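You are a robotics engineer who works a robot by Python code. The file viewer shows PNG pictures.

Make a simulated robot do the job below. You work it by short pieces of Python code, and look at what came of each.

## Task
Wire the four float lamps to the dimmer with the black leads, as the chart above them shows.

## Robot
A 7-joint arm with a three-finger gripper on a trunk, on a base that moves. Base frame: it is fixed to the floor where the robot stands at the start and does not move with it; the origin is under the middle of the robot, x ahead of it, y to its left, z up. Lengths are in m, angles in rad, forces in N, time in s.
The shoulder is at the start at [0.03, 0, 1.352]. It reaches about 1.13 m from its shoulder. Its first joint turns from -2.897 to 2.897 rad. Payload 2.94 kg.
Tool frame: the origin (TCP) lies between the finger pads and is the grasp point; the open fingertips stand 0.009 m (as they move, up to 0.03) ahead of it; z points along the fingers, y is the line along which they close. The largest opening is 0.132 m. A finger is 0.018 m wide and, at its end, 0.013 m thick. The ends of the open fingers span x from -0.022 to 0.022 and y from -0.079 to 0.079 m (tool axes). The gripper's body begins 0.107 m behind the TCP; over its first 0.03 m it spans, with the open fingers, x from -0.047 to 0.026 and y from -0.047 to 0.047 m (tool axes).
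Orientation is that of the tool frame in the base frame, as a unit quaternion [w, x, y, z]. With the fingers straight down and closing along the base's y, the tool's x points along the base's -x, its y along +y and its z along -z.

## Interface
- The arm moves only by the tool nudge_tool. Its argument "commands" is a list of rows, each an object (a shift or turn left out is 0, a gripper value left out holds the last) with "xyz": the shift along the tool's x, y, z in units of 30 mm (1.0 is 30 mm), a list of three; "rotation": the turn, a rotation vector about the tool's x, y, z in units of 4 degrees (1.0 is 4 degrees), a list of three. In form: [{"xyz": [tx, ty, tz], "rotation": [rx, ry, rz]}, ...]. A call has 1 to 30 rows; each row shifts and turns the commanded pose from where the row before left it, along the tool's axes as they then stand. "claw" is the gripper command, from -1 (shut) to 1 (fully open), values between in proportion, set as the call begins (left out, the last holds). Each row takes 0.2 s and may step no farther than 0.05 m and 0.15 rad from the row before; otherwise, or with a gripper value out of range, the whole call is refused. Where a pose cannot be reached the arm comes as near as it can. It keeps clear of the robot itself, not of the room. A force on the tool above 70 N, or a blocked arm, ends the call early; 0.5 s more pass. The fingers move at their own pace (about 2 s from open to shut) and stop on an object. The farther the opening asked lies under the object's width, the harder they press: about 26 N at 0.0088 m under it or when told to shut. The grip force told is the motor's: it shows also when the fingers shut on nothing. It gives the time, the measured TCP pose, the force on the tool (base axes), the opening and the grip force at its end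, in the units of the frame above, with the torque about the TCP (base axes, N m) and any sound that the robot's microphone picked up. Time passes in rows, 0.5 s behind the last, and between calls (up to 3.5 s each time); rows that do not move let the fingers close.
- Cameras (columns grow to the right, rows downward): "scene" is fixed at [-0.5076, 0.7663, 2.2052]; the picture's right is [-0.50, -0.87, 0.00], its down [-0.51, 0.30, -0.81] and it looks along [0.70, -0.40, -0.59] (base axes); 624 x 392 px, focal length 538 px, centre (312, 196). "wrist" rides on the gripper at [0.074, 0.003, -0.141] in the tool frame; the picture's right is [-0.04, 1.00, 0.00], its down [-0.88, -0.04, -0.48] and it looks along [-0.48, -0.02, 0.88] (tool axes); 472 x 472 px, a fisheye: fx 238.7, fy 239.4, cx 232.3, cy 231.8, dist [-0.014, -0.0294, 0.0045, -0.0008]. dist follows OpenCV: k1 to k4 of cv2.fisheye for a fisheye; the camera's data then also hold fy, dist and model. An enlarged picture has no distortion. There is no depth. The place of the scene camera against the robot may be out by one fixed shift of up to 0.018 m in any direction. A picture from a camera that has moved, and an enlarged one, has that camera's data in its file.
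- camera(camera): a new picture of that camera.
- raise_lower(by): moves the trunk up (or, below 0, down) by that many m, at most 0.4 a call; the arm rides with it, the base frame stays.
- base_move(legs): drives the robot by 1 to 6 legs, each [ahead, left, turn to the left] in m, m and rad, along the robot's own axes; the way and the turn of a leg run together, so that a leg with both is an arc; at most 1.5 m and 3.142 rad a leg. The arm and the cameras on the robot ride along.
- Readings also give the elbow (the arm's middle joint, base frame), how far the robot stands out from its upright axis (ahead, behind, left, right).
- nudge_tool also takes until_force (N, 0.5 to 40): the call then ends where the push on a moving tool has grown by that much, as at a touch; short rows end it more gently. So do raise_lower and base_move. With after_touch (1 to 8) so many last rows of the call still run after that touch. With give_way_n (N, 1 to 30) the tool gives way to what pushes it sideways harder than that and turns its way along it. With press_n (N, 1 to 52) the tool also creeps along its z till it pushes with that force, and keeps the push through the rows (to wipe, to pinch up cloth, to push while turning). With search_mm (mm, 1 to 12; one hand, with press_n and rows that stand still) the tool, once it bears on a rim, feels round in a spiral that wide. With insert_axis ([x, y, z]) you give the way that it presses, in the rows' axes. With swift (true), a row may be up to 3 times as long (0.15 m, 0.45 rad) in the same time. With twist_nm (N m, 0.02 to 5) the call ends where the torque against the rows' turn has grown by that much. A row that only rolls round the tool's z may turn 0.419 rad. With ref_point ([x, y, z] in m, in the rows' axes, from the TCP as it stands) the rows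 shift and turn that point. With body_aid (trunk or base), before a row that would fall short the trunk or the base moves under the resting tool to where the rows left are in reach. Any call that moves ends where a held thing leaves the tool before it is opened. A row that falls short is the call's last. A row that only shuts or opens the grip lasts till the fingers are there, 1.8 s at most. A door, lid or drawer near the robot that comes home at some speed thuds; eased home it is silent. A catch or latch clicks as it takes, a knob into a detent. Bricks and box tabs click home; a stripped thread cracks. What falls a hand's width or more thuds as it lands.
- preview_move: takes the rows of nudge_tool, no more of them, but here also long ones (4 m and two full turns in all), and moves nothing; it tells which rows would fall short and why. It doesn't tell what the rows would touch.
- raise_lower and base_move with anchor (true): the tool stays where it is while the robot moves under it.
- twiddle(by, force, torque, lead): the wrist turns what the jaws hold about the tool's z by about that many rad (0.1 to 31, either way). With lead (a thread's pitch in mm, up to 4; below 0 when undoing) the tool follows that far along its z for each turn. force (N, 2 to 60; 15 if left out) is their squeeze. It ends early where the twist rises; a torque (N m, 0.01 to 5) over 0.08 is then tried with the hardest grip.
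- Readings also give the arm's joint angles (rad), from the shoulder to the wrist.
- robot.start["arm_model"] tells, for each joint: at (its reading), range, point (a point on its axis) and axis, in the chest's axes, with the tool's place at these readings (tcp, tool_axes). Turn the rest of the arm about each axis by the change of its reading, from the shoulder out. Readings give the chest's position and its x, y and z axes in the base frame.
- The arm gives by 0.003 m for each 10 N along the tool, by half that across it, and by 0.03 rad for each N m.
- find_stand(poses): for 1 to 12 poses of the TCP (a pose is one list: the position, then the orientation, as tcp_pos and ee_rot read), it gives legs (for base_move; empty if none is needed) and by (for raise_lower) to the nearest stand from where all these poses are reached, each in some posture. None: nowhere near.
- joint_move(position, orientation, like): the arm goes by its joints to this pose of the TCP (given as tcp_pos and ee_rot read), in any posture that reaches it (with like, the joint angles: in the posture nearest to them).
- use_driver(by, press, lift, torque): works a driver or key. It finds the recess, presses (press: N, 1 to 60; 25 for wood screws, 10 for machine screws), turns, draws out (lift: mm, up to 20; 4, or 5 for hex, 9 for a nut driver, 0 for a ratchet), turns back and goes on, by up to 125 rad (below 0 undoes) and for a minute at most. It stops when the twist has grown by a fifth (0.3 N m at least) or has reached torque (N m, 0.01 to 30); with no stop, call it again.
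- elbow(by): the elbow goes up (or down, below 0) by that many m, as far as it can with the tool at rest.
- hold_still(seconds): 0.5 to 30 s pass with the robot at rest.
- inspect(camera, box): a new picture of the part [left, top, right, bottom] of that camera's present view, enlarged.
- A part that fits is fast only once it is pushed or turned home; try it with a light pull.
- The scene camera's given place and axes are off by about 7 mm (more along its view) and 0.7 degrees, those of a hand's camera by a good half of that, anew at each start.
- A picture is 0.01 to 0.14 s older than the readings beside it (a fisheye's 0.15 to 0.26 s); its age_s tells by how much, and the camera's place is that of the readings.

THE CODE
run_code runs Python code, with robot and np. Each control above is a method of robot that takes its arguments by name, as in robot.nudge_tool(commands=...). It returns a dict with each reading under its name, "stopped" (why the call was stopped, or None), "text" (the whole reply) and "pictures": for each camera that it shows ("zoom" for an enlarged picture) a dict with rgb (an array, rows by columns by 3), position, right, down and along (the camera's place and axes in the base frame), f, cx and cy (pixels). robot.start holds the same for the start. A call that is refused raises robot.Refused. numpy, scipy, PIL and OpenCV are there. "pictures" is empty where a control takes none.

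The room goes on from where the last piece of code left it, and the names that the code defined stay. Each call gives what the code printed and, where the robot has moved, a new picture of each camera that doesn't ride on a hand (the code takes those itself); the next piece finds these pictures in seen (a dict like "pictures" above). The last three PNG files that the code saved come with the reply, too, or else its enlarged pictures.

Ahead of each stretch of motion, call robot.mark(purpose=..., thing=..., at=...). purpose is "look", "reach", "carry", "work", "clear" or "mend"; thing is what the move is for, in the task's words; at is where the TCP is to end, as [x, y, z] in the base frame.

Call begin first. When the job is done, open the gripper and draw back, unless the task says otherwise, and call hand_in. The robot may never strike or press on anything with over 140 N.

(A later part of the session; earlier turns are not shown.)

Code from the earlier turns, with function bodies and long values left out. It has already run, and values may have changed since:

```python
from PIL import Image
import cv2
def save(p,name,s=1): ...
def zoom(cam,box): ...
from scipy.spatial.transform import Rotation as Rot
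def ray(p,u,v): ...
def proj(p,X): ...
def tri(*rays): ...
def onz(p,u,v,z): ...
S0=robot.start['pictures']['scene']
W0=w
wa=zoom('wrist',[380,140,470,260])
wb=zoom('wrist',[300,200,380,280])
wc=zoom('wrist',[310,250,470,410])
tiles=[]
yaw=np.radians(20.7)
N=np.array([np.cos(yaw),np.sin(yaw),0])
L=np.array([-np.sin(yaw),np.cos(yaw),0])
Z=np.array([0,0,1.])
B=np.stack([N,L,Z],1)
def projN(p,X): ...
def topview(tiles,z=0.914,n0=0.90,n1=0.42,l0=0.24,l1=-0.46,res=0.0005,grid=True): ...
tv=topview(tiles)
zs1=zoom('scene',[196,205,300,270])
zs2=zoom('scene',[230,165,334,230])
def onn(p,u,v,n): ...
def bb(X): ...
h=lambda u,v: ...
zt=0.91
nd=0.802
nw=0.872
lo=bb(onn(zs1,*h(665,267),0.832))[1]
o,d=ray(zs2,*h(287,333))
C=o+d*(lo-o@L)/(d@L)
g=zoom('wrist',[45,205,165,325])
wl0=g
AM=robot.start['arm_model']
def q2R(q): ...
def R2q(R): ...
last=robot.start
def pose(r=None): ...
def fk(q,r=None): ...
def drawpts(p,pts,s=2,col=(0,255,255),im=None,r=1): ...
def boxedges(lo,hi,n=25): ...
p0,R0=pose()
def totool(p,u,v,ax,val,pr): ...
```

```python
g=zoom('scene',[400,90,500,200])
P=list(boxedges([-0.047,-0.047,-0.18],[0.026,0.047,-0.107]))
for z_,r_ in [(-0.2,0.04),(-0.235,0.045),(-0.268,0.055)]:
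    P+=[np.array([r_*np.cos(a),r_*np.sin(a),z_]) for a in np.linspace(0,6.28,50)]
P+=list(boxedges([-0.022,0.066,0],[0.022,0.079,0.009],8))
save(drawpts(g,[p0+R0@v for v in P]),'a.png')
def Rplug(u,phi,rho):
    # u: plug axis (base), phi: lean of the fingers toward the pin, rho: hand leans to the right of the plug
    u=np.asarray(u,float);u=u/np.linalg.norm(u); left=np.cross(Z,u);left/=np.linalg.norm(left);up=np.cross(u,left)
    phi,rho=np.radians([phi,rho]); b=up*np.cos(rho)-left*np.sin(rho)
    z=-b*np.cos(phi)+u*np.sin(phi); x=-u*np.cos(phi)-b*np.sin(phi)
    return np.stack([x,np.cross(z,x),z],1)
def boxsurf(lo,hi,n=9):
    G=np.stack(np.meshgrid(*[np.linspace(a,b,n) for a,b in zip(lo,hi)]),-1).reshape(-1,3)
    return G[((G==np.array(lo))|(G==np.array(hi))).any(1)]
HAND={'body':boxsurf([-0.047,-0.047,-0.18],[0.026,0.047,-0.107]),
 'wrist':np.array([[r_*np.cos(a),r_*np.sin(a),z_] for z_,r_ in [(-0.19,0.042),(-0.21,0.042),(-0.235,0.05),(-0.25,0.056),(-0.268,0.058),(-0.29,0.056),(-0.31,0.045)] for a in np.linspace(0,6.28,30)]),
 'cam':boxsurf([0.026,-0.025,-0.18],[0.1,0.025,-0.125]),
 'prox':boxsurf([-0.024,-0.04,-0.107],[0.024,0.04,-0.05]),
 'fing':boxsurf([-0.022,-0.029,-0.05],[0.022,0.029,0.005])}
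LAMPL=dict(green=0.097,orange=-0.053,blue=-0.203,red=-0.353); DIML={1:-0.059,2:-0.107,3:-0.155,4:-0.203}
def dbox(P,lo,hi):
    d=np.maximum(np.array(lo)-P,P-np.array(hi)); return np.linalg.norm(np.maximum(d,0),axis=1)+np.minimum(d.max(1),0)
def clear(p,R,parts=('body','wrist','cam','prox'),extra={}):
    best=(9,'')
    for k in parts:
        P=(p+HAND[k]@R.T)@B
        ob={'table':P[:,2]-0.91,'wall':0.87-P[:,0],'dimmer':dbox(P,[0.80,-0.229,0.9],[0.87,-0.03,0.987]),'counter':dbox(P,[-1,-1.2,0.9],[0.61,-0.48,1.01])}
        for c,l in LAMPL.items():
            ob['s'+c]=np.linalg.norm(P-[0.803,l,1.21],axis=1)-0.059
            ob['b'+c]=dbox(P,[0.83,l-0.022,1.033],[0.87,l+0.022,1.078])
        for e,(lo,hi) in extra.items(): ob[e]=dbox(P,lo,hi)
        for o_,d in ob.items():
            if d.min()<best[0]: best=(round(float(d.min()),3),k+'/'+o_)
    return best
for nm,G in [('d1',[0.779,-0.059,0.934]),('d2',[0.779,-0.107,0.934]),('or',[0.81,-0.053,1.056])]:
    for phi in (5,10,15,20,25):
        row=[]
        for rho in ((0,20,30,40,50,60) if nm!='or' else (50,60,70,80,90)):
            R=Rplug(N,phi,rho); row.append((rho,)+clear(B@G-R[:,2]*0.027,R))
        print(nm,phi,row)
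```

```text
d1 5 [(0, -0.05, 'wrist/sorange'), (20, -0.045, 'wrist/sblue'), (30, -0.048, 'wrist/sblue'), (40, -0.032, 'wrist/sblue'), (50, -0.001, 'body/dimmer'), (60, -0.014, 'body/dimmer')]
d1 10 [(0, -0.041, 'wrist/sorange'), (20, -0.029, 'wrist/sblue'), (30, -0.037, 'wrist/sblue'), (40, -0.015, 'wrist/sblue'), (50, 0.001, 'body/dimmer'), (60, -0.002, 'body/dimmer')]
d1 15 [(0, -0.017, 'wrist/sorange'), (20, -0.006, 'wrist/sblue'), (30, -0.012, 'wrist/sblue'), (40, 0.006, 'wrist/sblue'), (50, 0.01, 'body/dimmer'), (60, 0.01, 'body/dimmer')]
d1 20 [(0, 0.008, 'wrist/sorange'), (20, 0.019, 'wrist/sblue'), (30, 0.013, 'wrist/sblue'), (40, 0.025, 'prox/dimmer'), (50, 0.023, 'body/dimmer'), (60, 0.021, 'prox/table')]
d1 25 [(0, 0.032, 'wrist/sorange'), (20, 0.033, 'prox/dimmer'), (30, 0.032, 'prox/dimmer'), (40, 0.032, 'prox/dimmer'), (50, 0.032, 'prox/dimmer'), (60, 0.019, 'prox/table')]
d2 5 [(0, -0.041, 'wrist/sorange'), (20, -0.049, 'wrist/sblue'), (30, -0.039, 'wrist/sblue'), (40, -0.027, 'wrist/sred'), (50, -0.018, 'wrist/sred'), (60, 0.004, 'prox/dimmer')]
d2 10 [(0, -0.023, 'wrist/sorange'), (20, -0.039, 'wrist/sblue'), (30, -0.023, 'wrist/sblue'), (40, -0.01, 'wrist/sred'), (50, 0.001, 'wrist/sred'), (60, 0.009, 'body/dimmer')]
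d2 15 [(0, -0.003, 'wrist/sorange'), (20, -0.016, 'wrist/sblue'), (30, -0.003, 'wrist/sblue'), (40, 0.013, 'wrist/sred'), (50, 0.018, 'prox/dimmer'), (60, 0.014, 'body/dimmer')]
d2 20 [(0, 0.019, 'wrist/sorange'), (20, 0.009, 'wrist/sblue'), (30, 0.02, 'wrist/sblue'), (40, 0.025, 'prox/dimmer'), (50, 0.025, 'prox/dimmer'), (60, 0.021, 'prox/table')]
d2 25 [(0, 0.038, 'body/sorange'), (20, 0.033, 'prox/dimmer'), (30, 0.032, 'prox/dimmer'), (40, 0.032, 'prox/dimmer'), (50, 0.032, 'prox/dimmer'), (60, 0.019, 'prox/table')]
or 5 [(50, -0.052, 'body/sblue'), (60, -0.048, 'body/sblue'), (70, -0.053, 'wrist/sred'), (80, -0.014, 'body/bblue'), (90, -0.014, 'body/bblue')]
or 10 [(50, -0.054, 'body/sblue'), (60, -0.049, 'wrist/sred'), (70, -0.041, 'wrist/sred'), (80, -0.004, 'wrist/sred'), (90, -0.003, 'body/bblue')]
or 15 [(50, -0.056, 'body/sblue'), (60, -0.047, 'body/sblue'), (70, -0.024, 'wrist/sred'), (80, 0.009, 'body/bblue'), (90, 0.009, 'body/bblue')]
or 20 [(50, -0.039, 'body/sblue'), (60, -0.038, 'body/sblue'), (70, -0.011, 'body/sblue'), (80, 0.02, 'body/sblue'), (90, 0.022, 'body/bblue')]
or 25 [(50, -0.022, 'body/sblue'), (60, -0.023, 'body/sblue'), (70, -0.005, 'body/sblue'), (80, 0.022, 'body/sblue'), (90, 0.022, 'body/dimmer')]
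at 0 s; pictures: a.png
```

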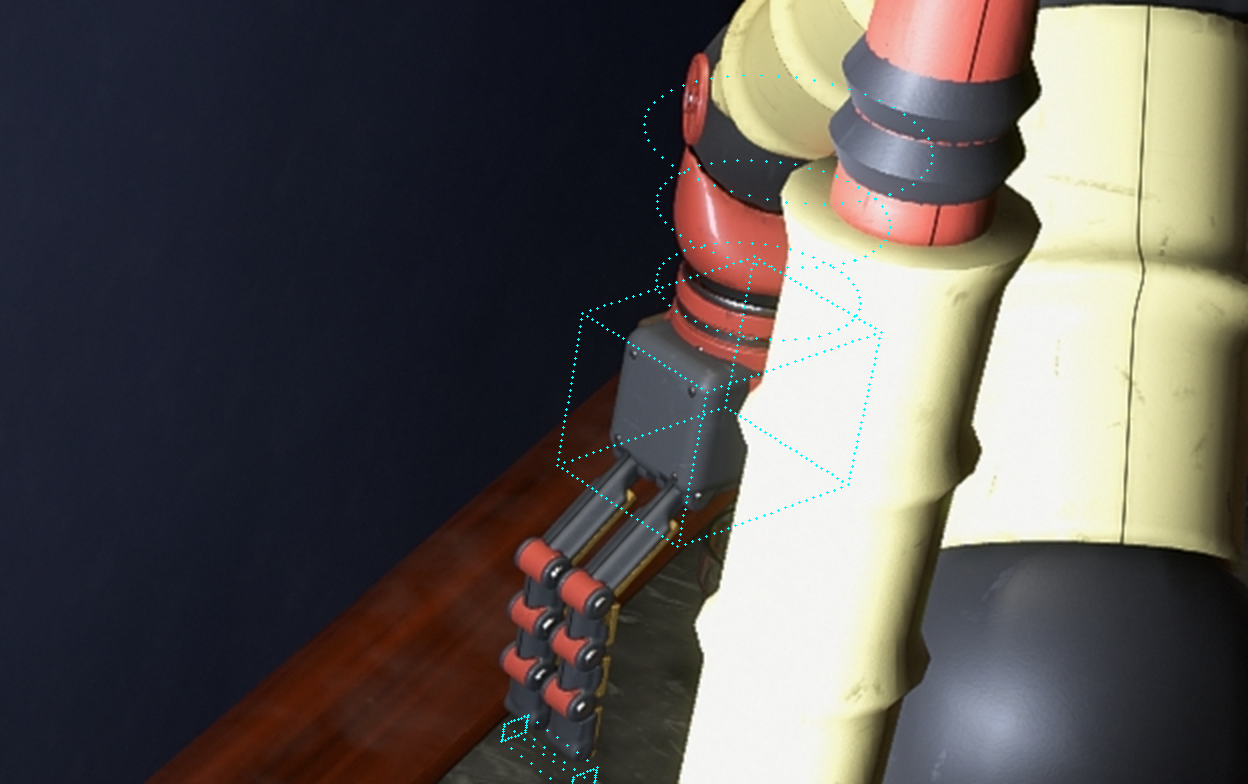

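```python
from scipy.interpolate import CubicSpline, PchipInterpolator
from scipy.spatial.transform import RotationSpline, Slerp
def U(deg): a=np.radians(deg); return N*np.cos(a)+L*np.sin(a)
def path(wps,start=None,vs=0.035,vr=0.12,minrows=2):
    wps=[start or pose()]+list(wps)
    P=np.array([w_[0] for w_ in wps]); Rs=Rot.from_matrix([w_[1] for w_ in wps])
    d=[max(np.linalg.norm(P[i+1]-P[i])/vs,(Rs[i].inv()*Rs[i+1]).magnitude()/vr,1e-3) for i in range(len(P)-1)]
    s=np.r_[0,np.cumsum(d)]
    fp=PchipInterpolator(s,P); fr=Slerp(s,Rs) if len(P)==2 else RotationSpline(s,Rs)
    ss=np.linspace(0,s[-1],400); PP=fp(ss); RR=fr(ss)
    c=np.r_[0,np.cumsum(np.maximum(np.maximum(np.linalg.norm(np.diff(PP,axis=0),axis=1)/vs,(RR[:-1].inv()*RR[1:]).magnitude()/vr),1e-9))]
    n=max(minrows,int(np.ceil(c[-1]))+ (2 if c[-1]>1 else 0))
    wgt=np.minimum(np.minimum(np.arange(1,n+1),np.arange(n,0,-1))/3,1)
    t=np.clip(np.interp(np.cumsum(wgt)/wgt.sum()*c[-1],c,ss),0,s[-1])
    return [wps[0]]+[(fp(x),fr(x).as_matrix()) for x in t]
def rows(ps):
    return [dict(xyz=[float(v) for v in a[1].T@(b[0]-a[0])/0.03],rotation=[float(v) for v in Rot.from_matrix(a[1].T@b[1]).as_rotvec()/np.radians(4)]) for a,b in zip(ps[:-1],ps[1:])]
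def claw(w_): return float(np.clip(-1+2*w_/0.132,-1,1))
def report(r,tgt=None):
    p,R=pose(r); s='t %.1f tcp(b) %s F(b) %s T(b) %s w %.4f gf %.1f stop %s'%(r['t'],bb(p),np.round(bb(r['ft_force']),1),np.round(bb(r['wrist_torque']),2),r['gripper_width'],r['grasp_force'],r['stopped'])
    if tgt is not None: s+=' err mm %s deg %s'%(np.round(bb(p-tgt[0])*1000,1),np.round(np.degrees(bb(Rot.from_matrix(R@tgt[1].T).as_rotvec())),2))
    print(s); print('   q',r['joint angles'])
    for ln in r['text'].split('\n'):
        if ln.split(':')[0] not in ('t','tcp_pos','ee_rot','ft_force','wrist_torque','gripper_width','grasp_force','joint angles','elbow','trunk travel left (down, up)','robot x, y, heading','stands out','chest position','chest axes'): print('   >',ln)
def go(wps,vs=0.035,vr=0.12,minrows=2,still=0,**kw):
    global last
    ps=path(wps,vs=vs,vr=vr,minrows=minrows); rw=rows(ps)+[dict(xyz=[0,0,0])]*still
    for i in range(0,len(rw),30):
        last=robot.nudge_tool(commands=rw[i:i+30],**kw)
        if last['stopped']: break
    report(last,wps[-1]); return last
def prev(wps,start=None,**kw):
    ps=path(wps,start=start,**kw); print(len(ps)-1,'rows; clearance',min(clear(*p) for p in ps))
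    if start is None:
        k=int(np.ceil((len(ps)-1)/29)); q=ps[::k]
        if q[-1] is not ps[-1]: q.append(ps[-1])
        print(robot.preview_move(commands=rows(q))['text'])
HAND['wrist']=np.array([[r_*np.cos(a),r_*np.sin(a),z_] for z_,r_ in [(-0.19,0.037),(-0.21,0.037),(-0.235,0.042),(-0.25,0.046),(-0.268,0.047),(-0.29,0.045),(-0.31,0.035)] for a in np.linspace(0,6.28,30)])
def mark(purpose,thing,p): robot.mark(purpose=purpose,thing=thing,at=[float(v) for v in p])
def wpic():
    p=robot.camera(camera='wrist')['pictures']['wrist']; p['pose']=pose(); return p
def wzoom(X,half=40,wp=None):
    wp=wp or wpic(); u,v=proj(wp,X); u=int(np.clip(u,half,472-half)); v=int(np.clip(v,half,472-half))
    p=zoom('wrist',[u-half,v-half,u+half,v+half]); p['pose']=pose(); return p
def szoom(X,hw=52):
    u,v=proj(S0,X); hh=int(hw*392/624+.5); u=int(np.clip(u,hw,624-hw)); v=int(np.clip(v,hh,392-hh))
    return zoom('scene',[u-hw,v-hh,u+hw,v+hh])
w1=(B@[0.54,-0.27,1.10],Rplug(U(-50),17,4))
Rg=Rplug(U(-111),17,8); w2=(B@[0.64,-0.212,0.917]-Rg[:,2]*0.085,Rg)
prev([w1,w2])
mark('reach','black lead plug for dimmer 4',w2[0]+Rg[:,2]*0.055)
go([w1],claw=claw(0.04))
W1=wpic(); save(W1,'a.png',2)
W1d=wzoom(B@[0.80,-0.13,0.95],55,W1); save(W1d,'b.png',2)
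S1=szoom(pose()[0]-pose()[1][:,2]*0.12,100); save(S1,'c.png',2)
```

```text
21 rows; clearance (0.068, 'cam/sorange')
every row is in reach
t 3.6 tcp(b) [ 0.538  -0.2706  1.1024] F(b) [ 0.7  0.7 -0.2] T(b) [-0.02 -0.    0.  ] w 0.0404 gf 0.0 stop None err mm [-2.  -0.6  2.4] deg [ 0.07 -0.1   0.01]
   q [0.084, 0.162, 0.695, 1.721, -0.22, 0.269, 0.641]
   > joints allow a turn about the tool's z of: [2.443, -3.665]
at 4 s; pictures: scene, a.png, b.png, c.png
```

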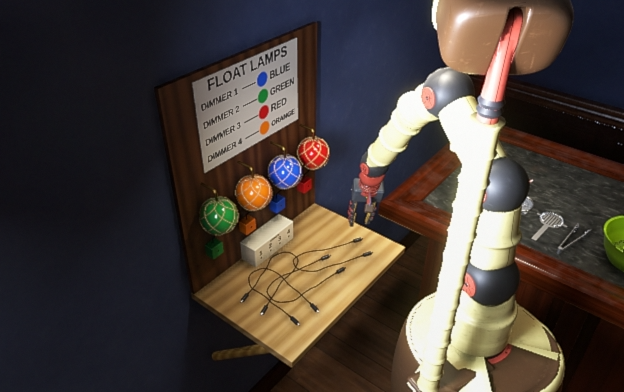

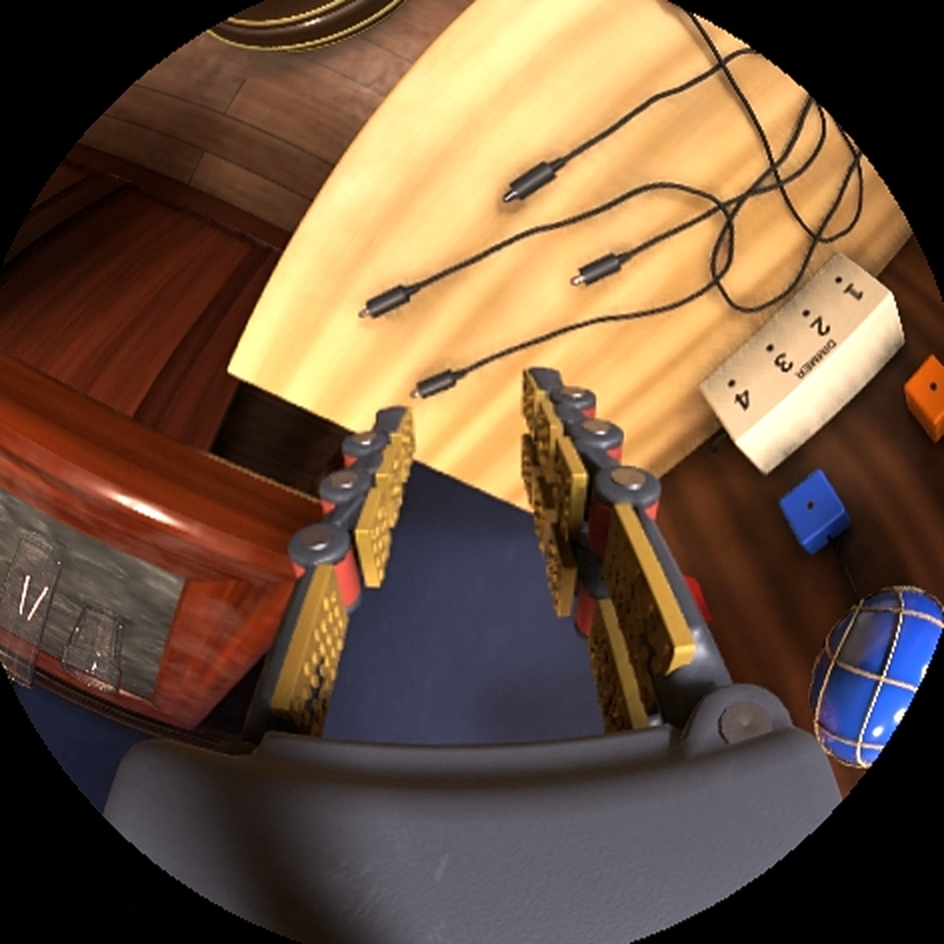

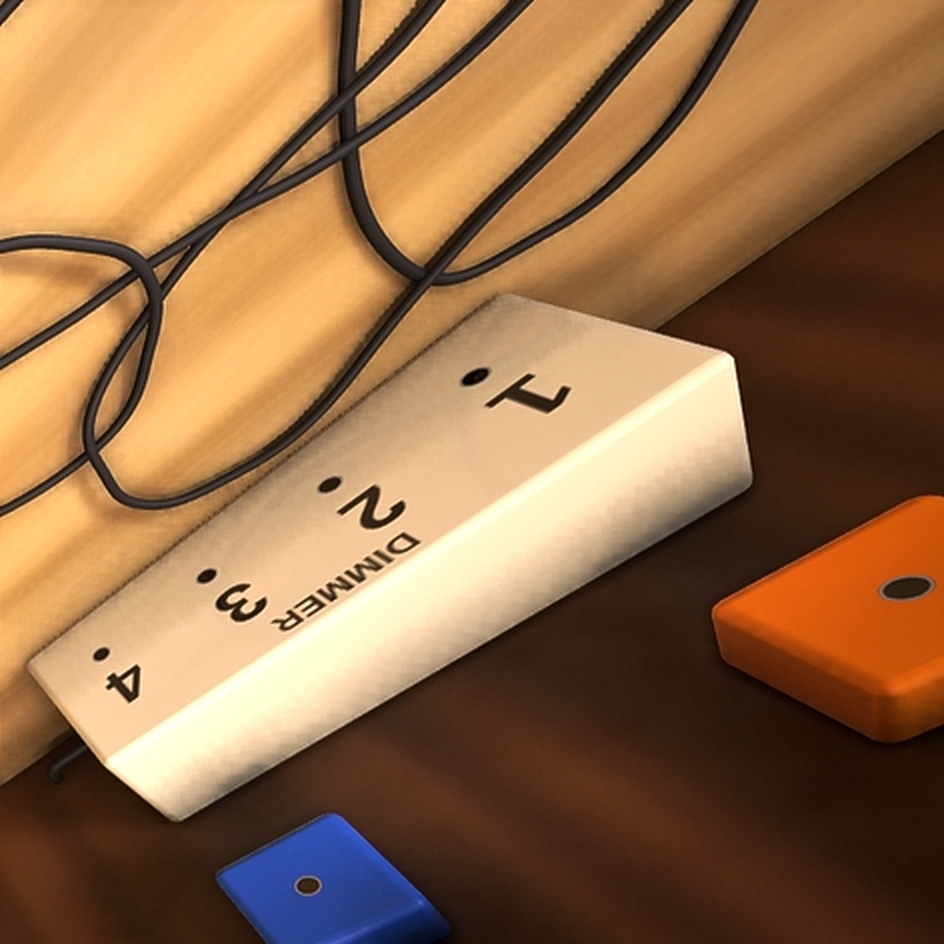

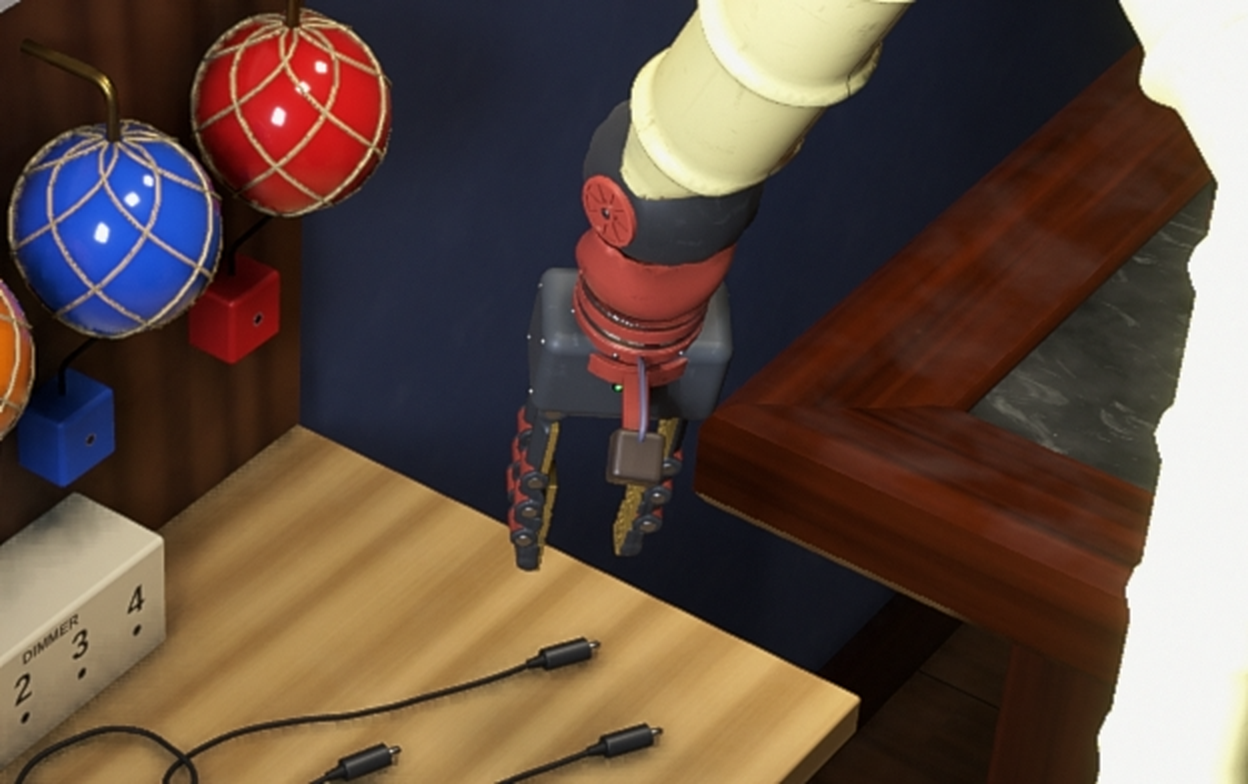

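```python
PL=dict(C1=[0.642,-0.215,0.917],C2=[0.561,-0.2,0.917],D1=[0.605,-0.362,0.917],D2=[0.535,-0.322,0.917])
W1p={k:wzoom(B@v,40,W1) for k,v in PL.items()}
W1f=zoom('wrist',[175,160,305,290]); W1f['pose']=pose()
S1f=szoom(pose()[0],52); S1f['pose']=pose()
go([w2])
W2=wpic(); save(W2,'a.png',2)
W2p={k:wzoom(B@v,40,W2) for k,v in PL.items()}
save(W2p['C1'],'b.png',2)
save(W1f,'c.png',2)
```

```text
t 6.3 tcp(b) [ 0.6396 -0.1812  0.9987] F(b) [0.1 0.2 0.3] T(b) [0.03 0.04 0.  ] w 0.0404 gf 0.0 stop None err mm [1.2 3.6 1.2] deg [-0.01  0.04  0.18]
   q [-0.22, 0.431, 0.941, 1.115, -0.543, 0.654, 2.251]
   > joints allow a turn about the tool's z of: [0.873, -5.411]
at 6 s; pictures: scene, a.png, b.png, c.png
```

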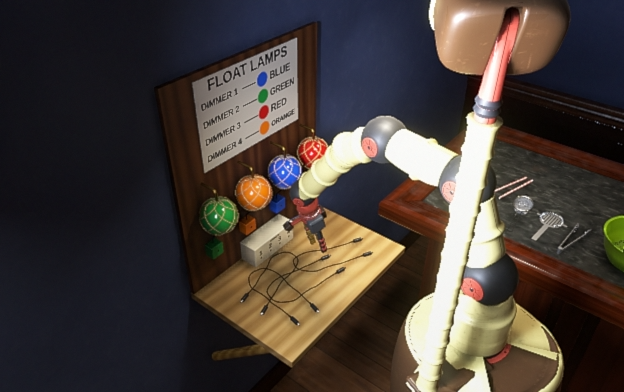

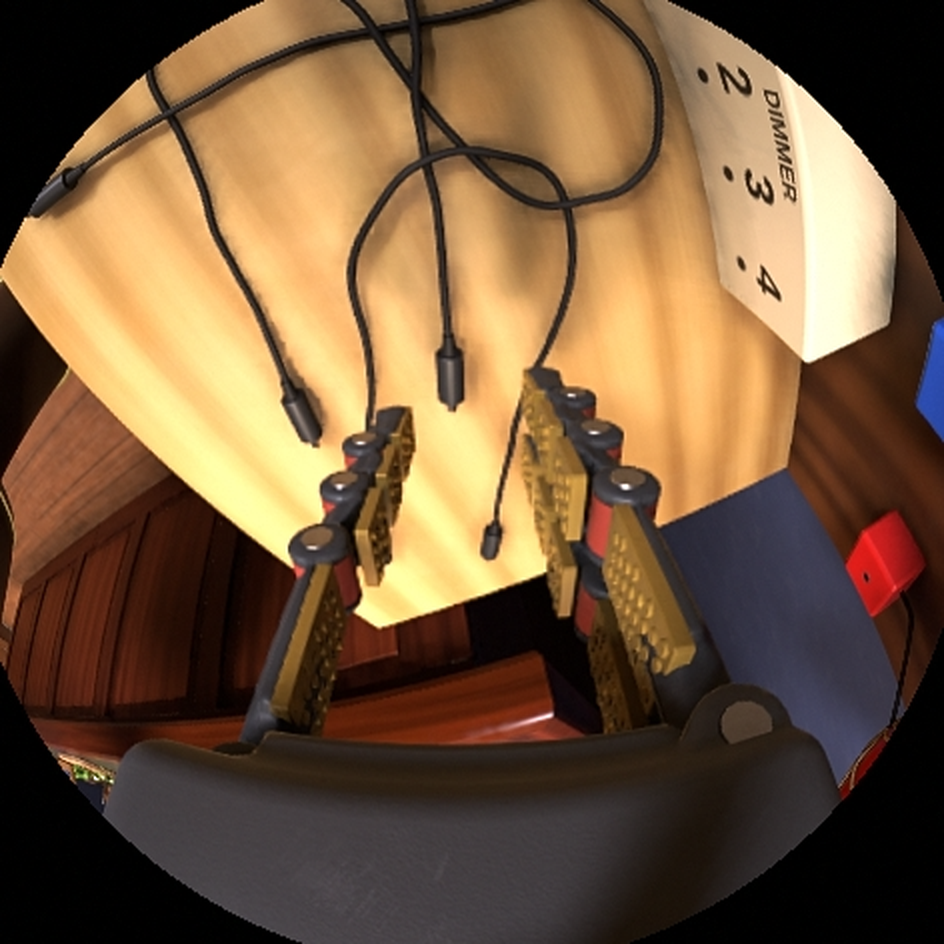

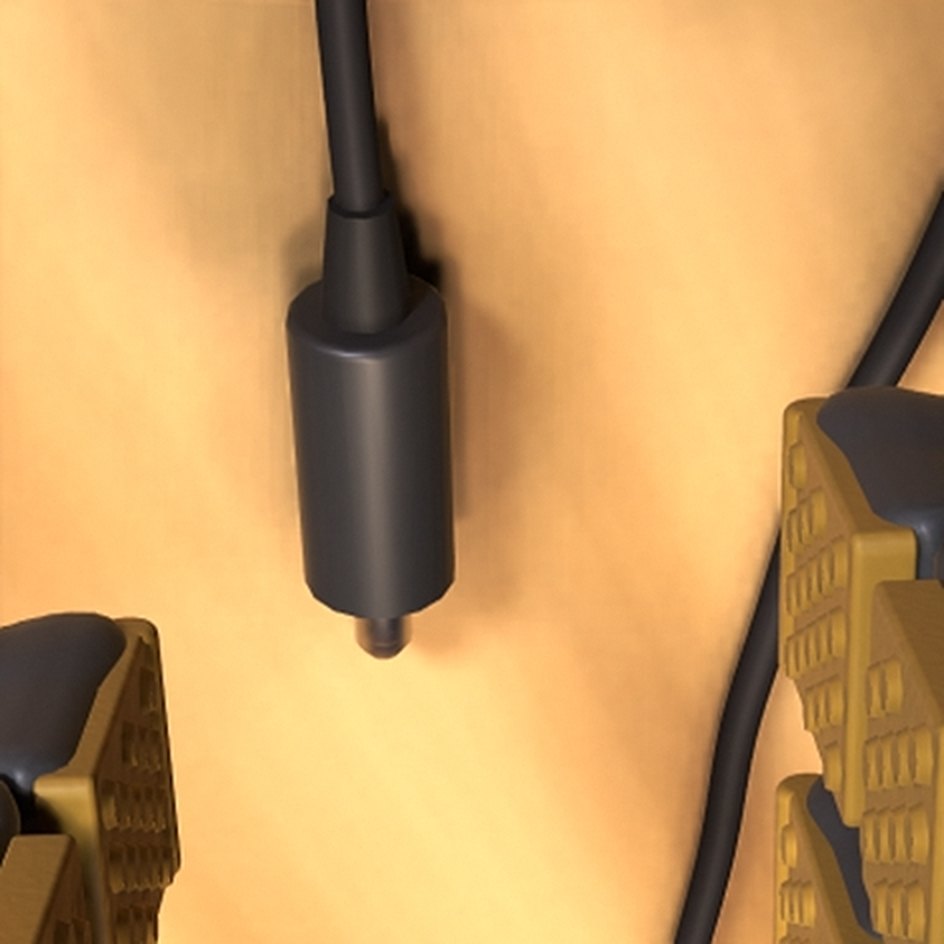

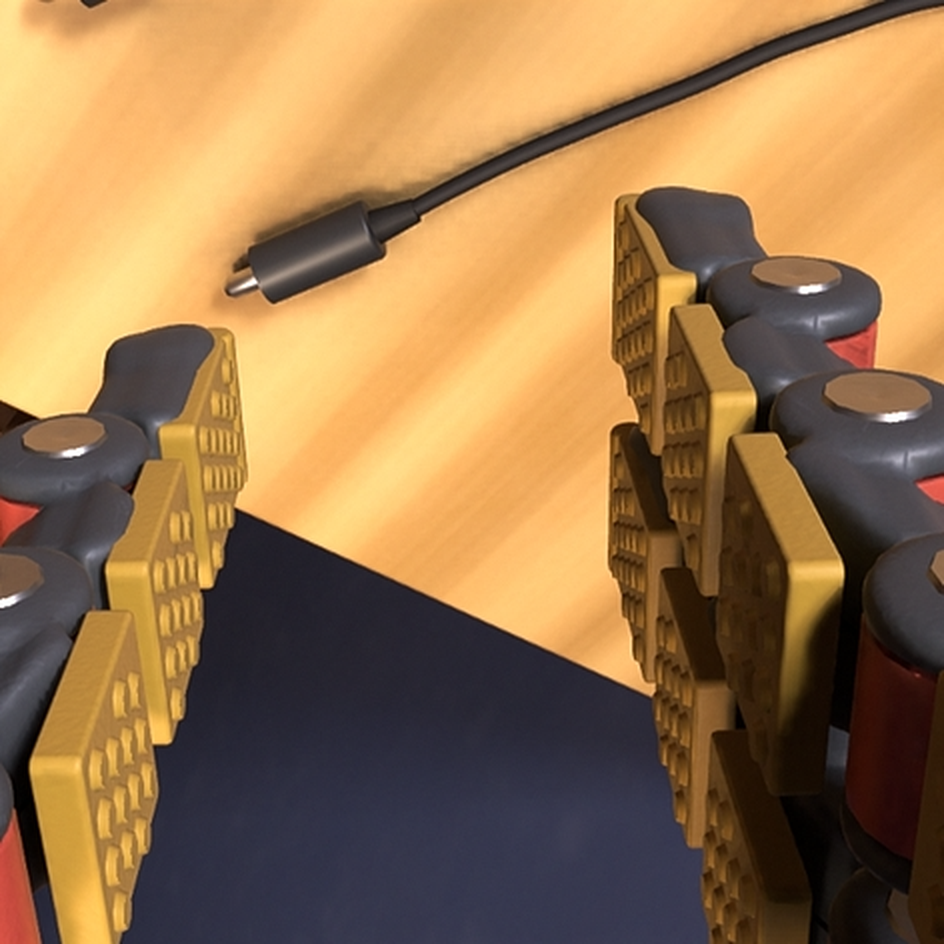

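```python
from scipy.optimize import least_squares
from scipy import ndimage as ndi
for q in (W0,wa,wb,wc,wl0): q['pose']=pose(robot.start)
HO={**{k:B@[0.80,v,0.933] for k,v in DIML.items()},**{k:B@[0.83,v,1.056] for k,v in LAMPL.items()}}
W2h={k:wzoom(HO[k],40,W2) for k in (2,3,4,'red')}
def blob(p,uv,rad=12,ch=None):
    g=p['rgb'].astype(float); g=g.max(2) if ch is None else g[...,ch]
    u,v=uv
    for it in range(3):
        yy,xx=np.mgrid[:g.shape[0],:g.shape[1]]; m=(xx-u)**2+(yy-v)**2<rad**2
        gs=ndi.gaussian_filter(g,0.7); lo=gs[m].min(); hi=np.percentile(gs[m],75)
        lab,n=ndi.label((gs<(lo+hi)/2)&m)
        cs=ndi.center_of_mass(lab>0,lab,range(1,n+1)); i=int(np.argmin([(c[1]-u)**2+(c[0]-v)**2 for c in cs]))
        mm=ndi.binary_dilation(lab==i+1,iterations=1); wt=np.clip((hi-g)/(hi-lo)*2-0.5,0,1)*mm
        v,u=ndi.center_of_mass(wt)
    return np.array([u,v])
OBS=[]
def addh(k,p,uv,**kw):
    c=blob(p,h(*uv),**kw); OBS.append((k,p,c)); return c*2+.5
for k,uv in zip((1,2,3,4,'green','orange'),[(784,634),(897,546),(1007,460),(1113,377),(267,552),(665,267)]): print(k,uv,addh(k,zs1,uv))
for k,uv in zip(('blue','red'),[(615,489),(938,257)]): print(k,uv,addh(k,zs2,uv))
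for k,uv in zip(('green','orange','red'),[(675,103),(501,146),(208,216)]): print(k,uv,addh(k,wc,uv,rad=6))
for k,uv in zip((1,2,3,4,'orange','blue'),[(475,377),(330,484),(206,576),(101,654),(906,588),(309,886)]): print(k,uv,addh(k,W1d,uv,rad=20 if k=='orange' else 11))
def sheet(ims,cols=3,size=472):
    ims=[np.array(Image.fromarray(i).resize((size,int(size*i.shape[0]/i.shape[1])),Image.LANCZOS)) for i in ims]
    H=max(i.shape[0] for i in ims); out=np.zeros((H*int(np.ceil(len(ims)/cols)),size*cols,3),np.uint8)
    for j,i in enumerate(ims): out[H*(j//cols):H*(j//cols)+i.shape[0],size*(j%cols):size*(j%cols+1)]=i
    return out
save(sheet([drawpts(p,[HO[k]],s=1,r=2) for k,p in W2h.items()],2),'a.png')
save(sheet([drawpts(p,[B@PL[k]],s=1,r=2) for D in (W1p,W2p) for k,p in D.items()],4),'b.png')
```

```text
1 (784, 634) [783.7507 634.363 ]
2 (897, 546) [896.8896 545.8513]
3 (1007, 460) [1006.2877  460.0085]
4 (1113, 377) [1112.2688  377.0466]
green (267, 552) [266.6024 552.9399]
orange (665, 267) [664.709  266.7812]
blue (615, 489) [614.5205 489.5791]
red (938, 257) [937.9743 257.2624]
green (675, 103) [674.4548 103.8951]
orange (501, 146) [500.2453 145.9393]
red (208, 216) [208.2762 216.3593]
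1 (475, 377) [474.8266 376.5351]
2 (330, 484) [329.3723 484.3991]
3 (206, 576) [206.2756 575.7869]
4 (101, 654) [100.9472 653.8066]
orange (906, 588) [906.5051 587.6728]
blue (309, 886) [307.6566 885.3721]
at 6 s; pictures: a.png, b.png
```

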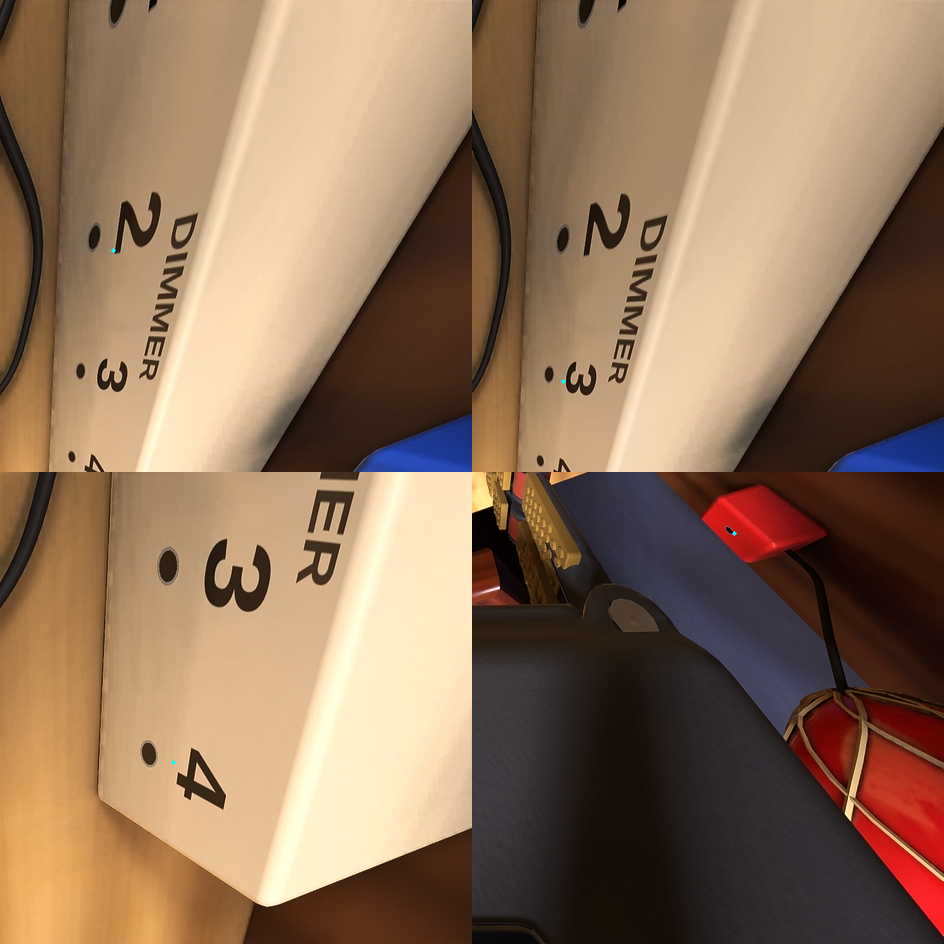

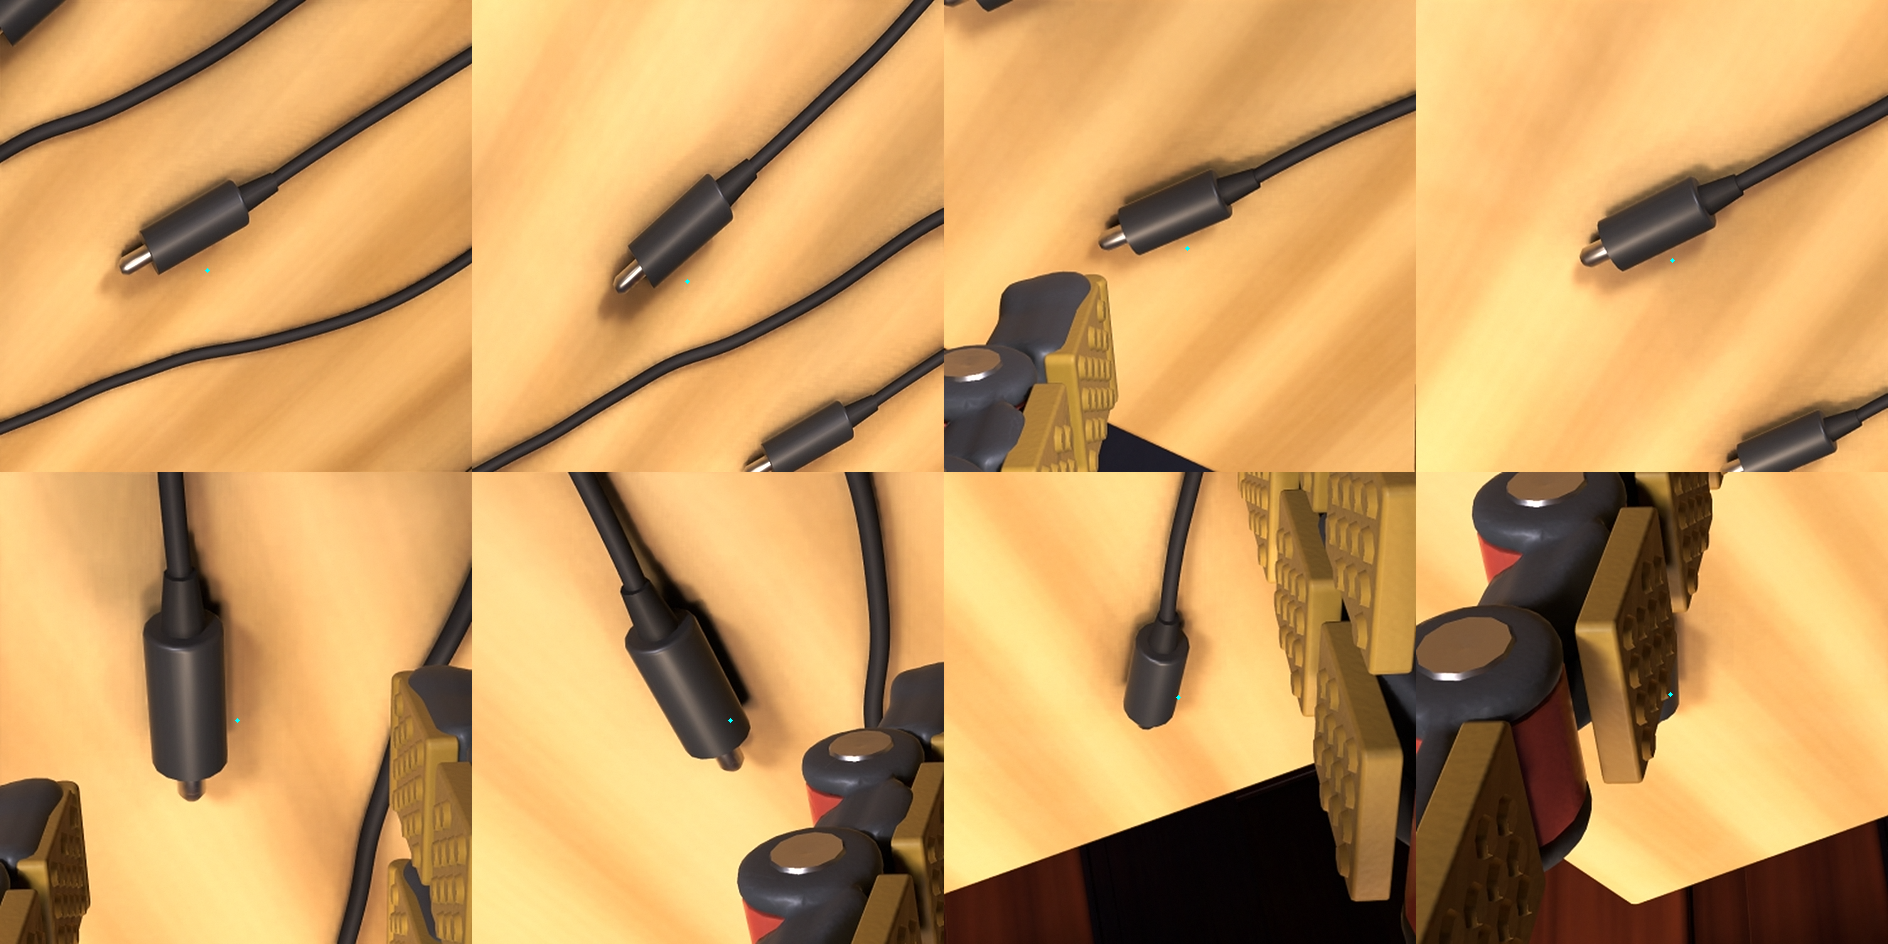

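```python
def addh1(k,p,uv,**kw):
    c=blob(p,uv,**kw); OBS.append((k,p,c)); return c
print(addh1(2,W2h[3],(91,239),rad=20),addh1(3,W2h[4],(168,94),rad=26),addh1(4,W2h[4],(149,281),rad=20),addh1('red',W2h['red'],(258,58),rad=8))
PR,PLEN=0.007,0.030
def unit(v): v=np.asarray(v,float); return v/np.linalg.norm(v)
def circ(c,u,r,n=48):
    a=unit(np.cross(u,[0.13,0.21,1.]));b=np.cross(u,a);t=np.linspace(0,2*np.pi,n,endpoint=False)
    return c+r*(np.outer(np.cos(t),a)+np.outer(np.sin(t),b))
def bodypix(p,c,u,r=None,ln=None):
    r=r or PR; ln=ln or PLEN
    return np.stack(projN(p,np.vstack([circ(c-u*ln/2,u,r),circ(c+u*ln/2,u,r)])),-1)
def silsamples(P,n=80):
    H=cv2.convexHull(P.astype(np.float32))[:,0].astype(float); H=np.vstack([H,H[:1]])
    d=np.linalg.norm(np.diff(H,axis=0),axis=1); s=np.r_[0,np.cumsum(d)]; t=np.linspace(0,s[-1],n,endpoint=False)
    i=np.clip(np.searchsorted(s,t,side='right')-1,0,len(d)-1); T=np.diff(H,axis=0)[i]/d[i,None]
    Q=H[i]+T*(t-s[i])[:,None]; Nn=np.stack([T[:,1],-T[:,0]],1); Nn*=np.sign(((Q-P.mean(0))*Nn).sum(1))[:,None]
    return Q,Nn
def edges(p,c,u,rng,feat='rb'):
    im=p['rgb'].astype(float); g=np.sqrt(np.clip(im[...,0]-im[...,2],0,None)+15) if feat=='rb' else np.sqrt(im.max(2)+15)
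    Q,Nn=silsamples(bodypix(p,c,u)); t=np.arange(-rng,rng+.01,0.25)
    X=Q[:,None]+Nn[:,None]*t[None,:,None]
    pr=ndi.map_coordinates(g,[X[...,1],X[...,0]],order=1,mode='nearest'); gr=ndi.gaussian_filter1d(pr,3,axis=1,order=1,mode='nearest')
    j=gr.argmax(1); ok=(gr.max(1)>0.12)&(j>0)&(j<len(t)-1)
    return X[np.arange(len(Q)),j][ok],Nn[ok]
def silres(p,c,u,E,Nn,r=None,ln=None):
    return (E*Nn).sum(1)-(bodypix(p,c,u,r,ln)@Nn.T).max(0)
def fitplug(p,c,ang,pitch=0,feat='rb'):
    x=np.array([c[0],c[1],ang]);z=c[2]
    f=lambda x:(np.array([x[0],x[1],z]),unit(U(x[2])+Z*np.tan(np.radians(pitch))))
    sc=p['f']/((c-p['position'])@p['along'])*0.001
    for rng in (4,3,2,1.2,0.8):
        E,Nn=edges(p,*f(x),max(rng*sc,2),feat)
        x=least_squares(lambda x:silres(p,*f(x),E,Nn),x,loss='cauchy',f_scale=max(rng*sc/5,0.6),x_scale=[.001,.001,3]).x
    r=silres(p,*f(x),E,Nn); k=np.abs(r)<max(1.5,0.5*sc)
    return f(x)[0],x[2],E[k],Nn[k]
POBS=[];ims=[]
ANG=dict(C1=-111,C2=-102,D1=-117,D2=-117)
Sp={k:szoom(B@v) for k,v in PL.items()}
for k,p,uv in [('C1',W1p['C1'],(195,227)),('C2',W1p['C2'],(209,230)),('D1',W1p['D1'],(230,213)),('D2',W1p['D2'],(240,224)),('C1',W2p['C1'],(185,222)),('C2',W2p['C2'],(216,213)),('D1',W2p['D1'],(212,203)),('D2',wb,(96,153)),('D1',wb,(54,287))]+[(k,Sp[k],None) for k in PL]:
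    c=onz(p,*uv,0.913) if uv else B@PL[k]
    c,a,E,Nn=fitplug(p,c,ANG[k]); print(k,bb(c),round(a,1),len(E)); POBS.append((k,p,E,Nn))
    im=p['rgb'].copy()
    for e in E: im[int(round(e[1])),int(round(e[0]))]=(0,255,255)
    u,v=proj(p,c).astype(int); s=int(np.ptp(E,axis=0).max()*0.7); ims.append(np.pad(im,((200,200),(200,200),(0,0)))[v-s+200:v+s+200,u-s+200:u+s+200])
save(sheet(ims,4,350),'a.png')
```

```text
[ 90.3949 238.9492] [167.6811  93.7006] [148.4414 281.2766] [256.9595  58.0171]
C1 [ 0.6316 -0.2079  0.913 ] -111.0 60
C2 [ 0.5516 -0.1917  0.913 ] -102.0 50
D1 [ 0.5975 -0.3562  0.913 ] -117.0 51
D2 [ 0.5275 -0.3175  0.913 ] -117.0 43
C1 [ 0.6358 -0.2081  0.913 ] -111.0 49
C2 [ 0.559  -0.1899  0.913 ] -109.5 40
D1 [ 0.6023 -0.3548  0.913 ] -117.0 49
D2 [ 0.5291 -0.3166  0.913 ] -117.0 61
D1 [ 0.5984 -0.3548  0.913 ] -117.0 61
C1 [ 0.6419 -0.2152  0.917 ] -111.0 62
C2 [ 0.5614 -0.1945  0.917 ] -99.0 57
D1 [ 0.6075 -0.3627  0.917 ] -117.0 64
D2 [ 0.5374 -0.3231  0.917 ] -117.0 63
at 6 s; pictures: a.png
```

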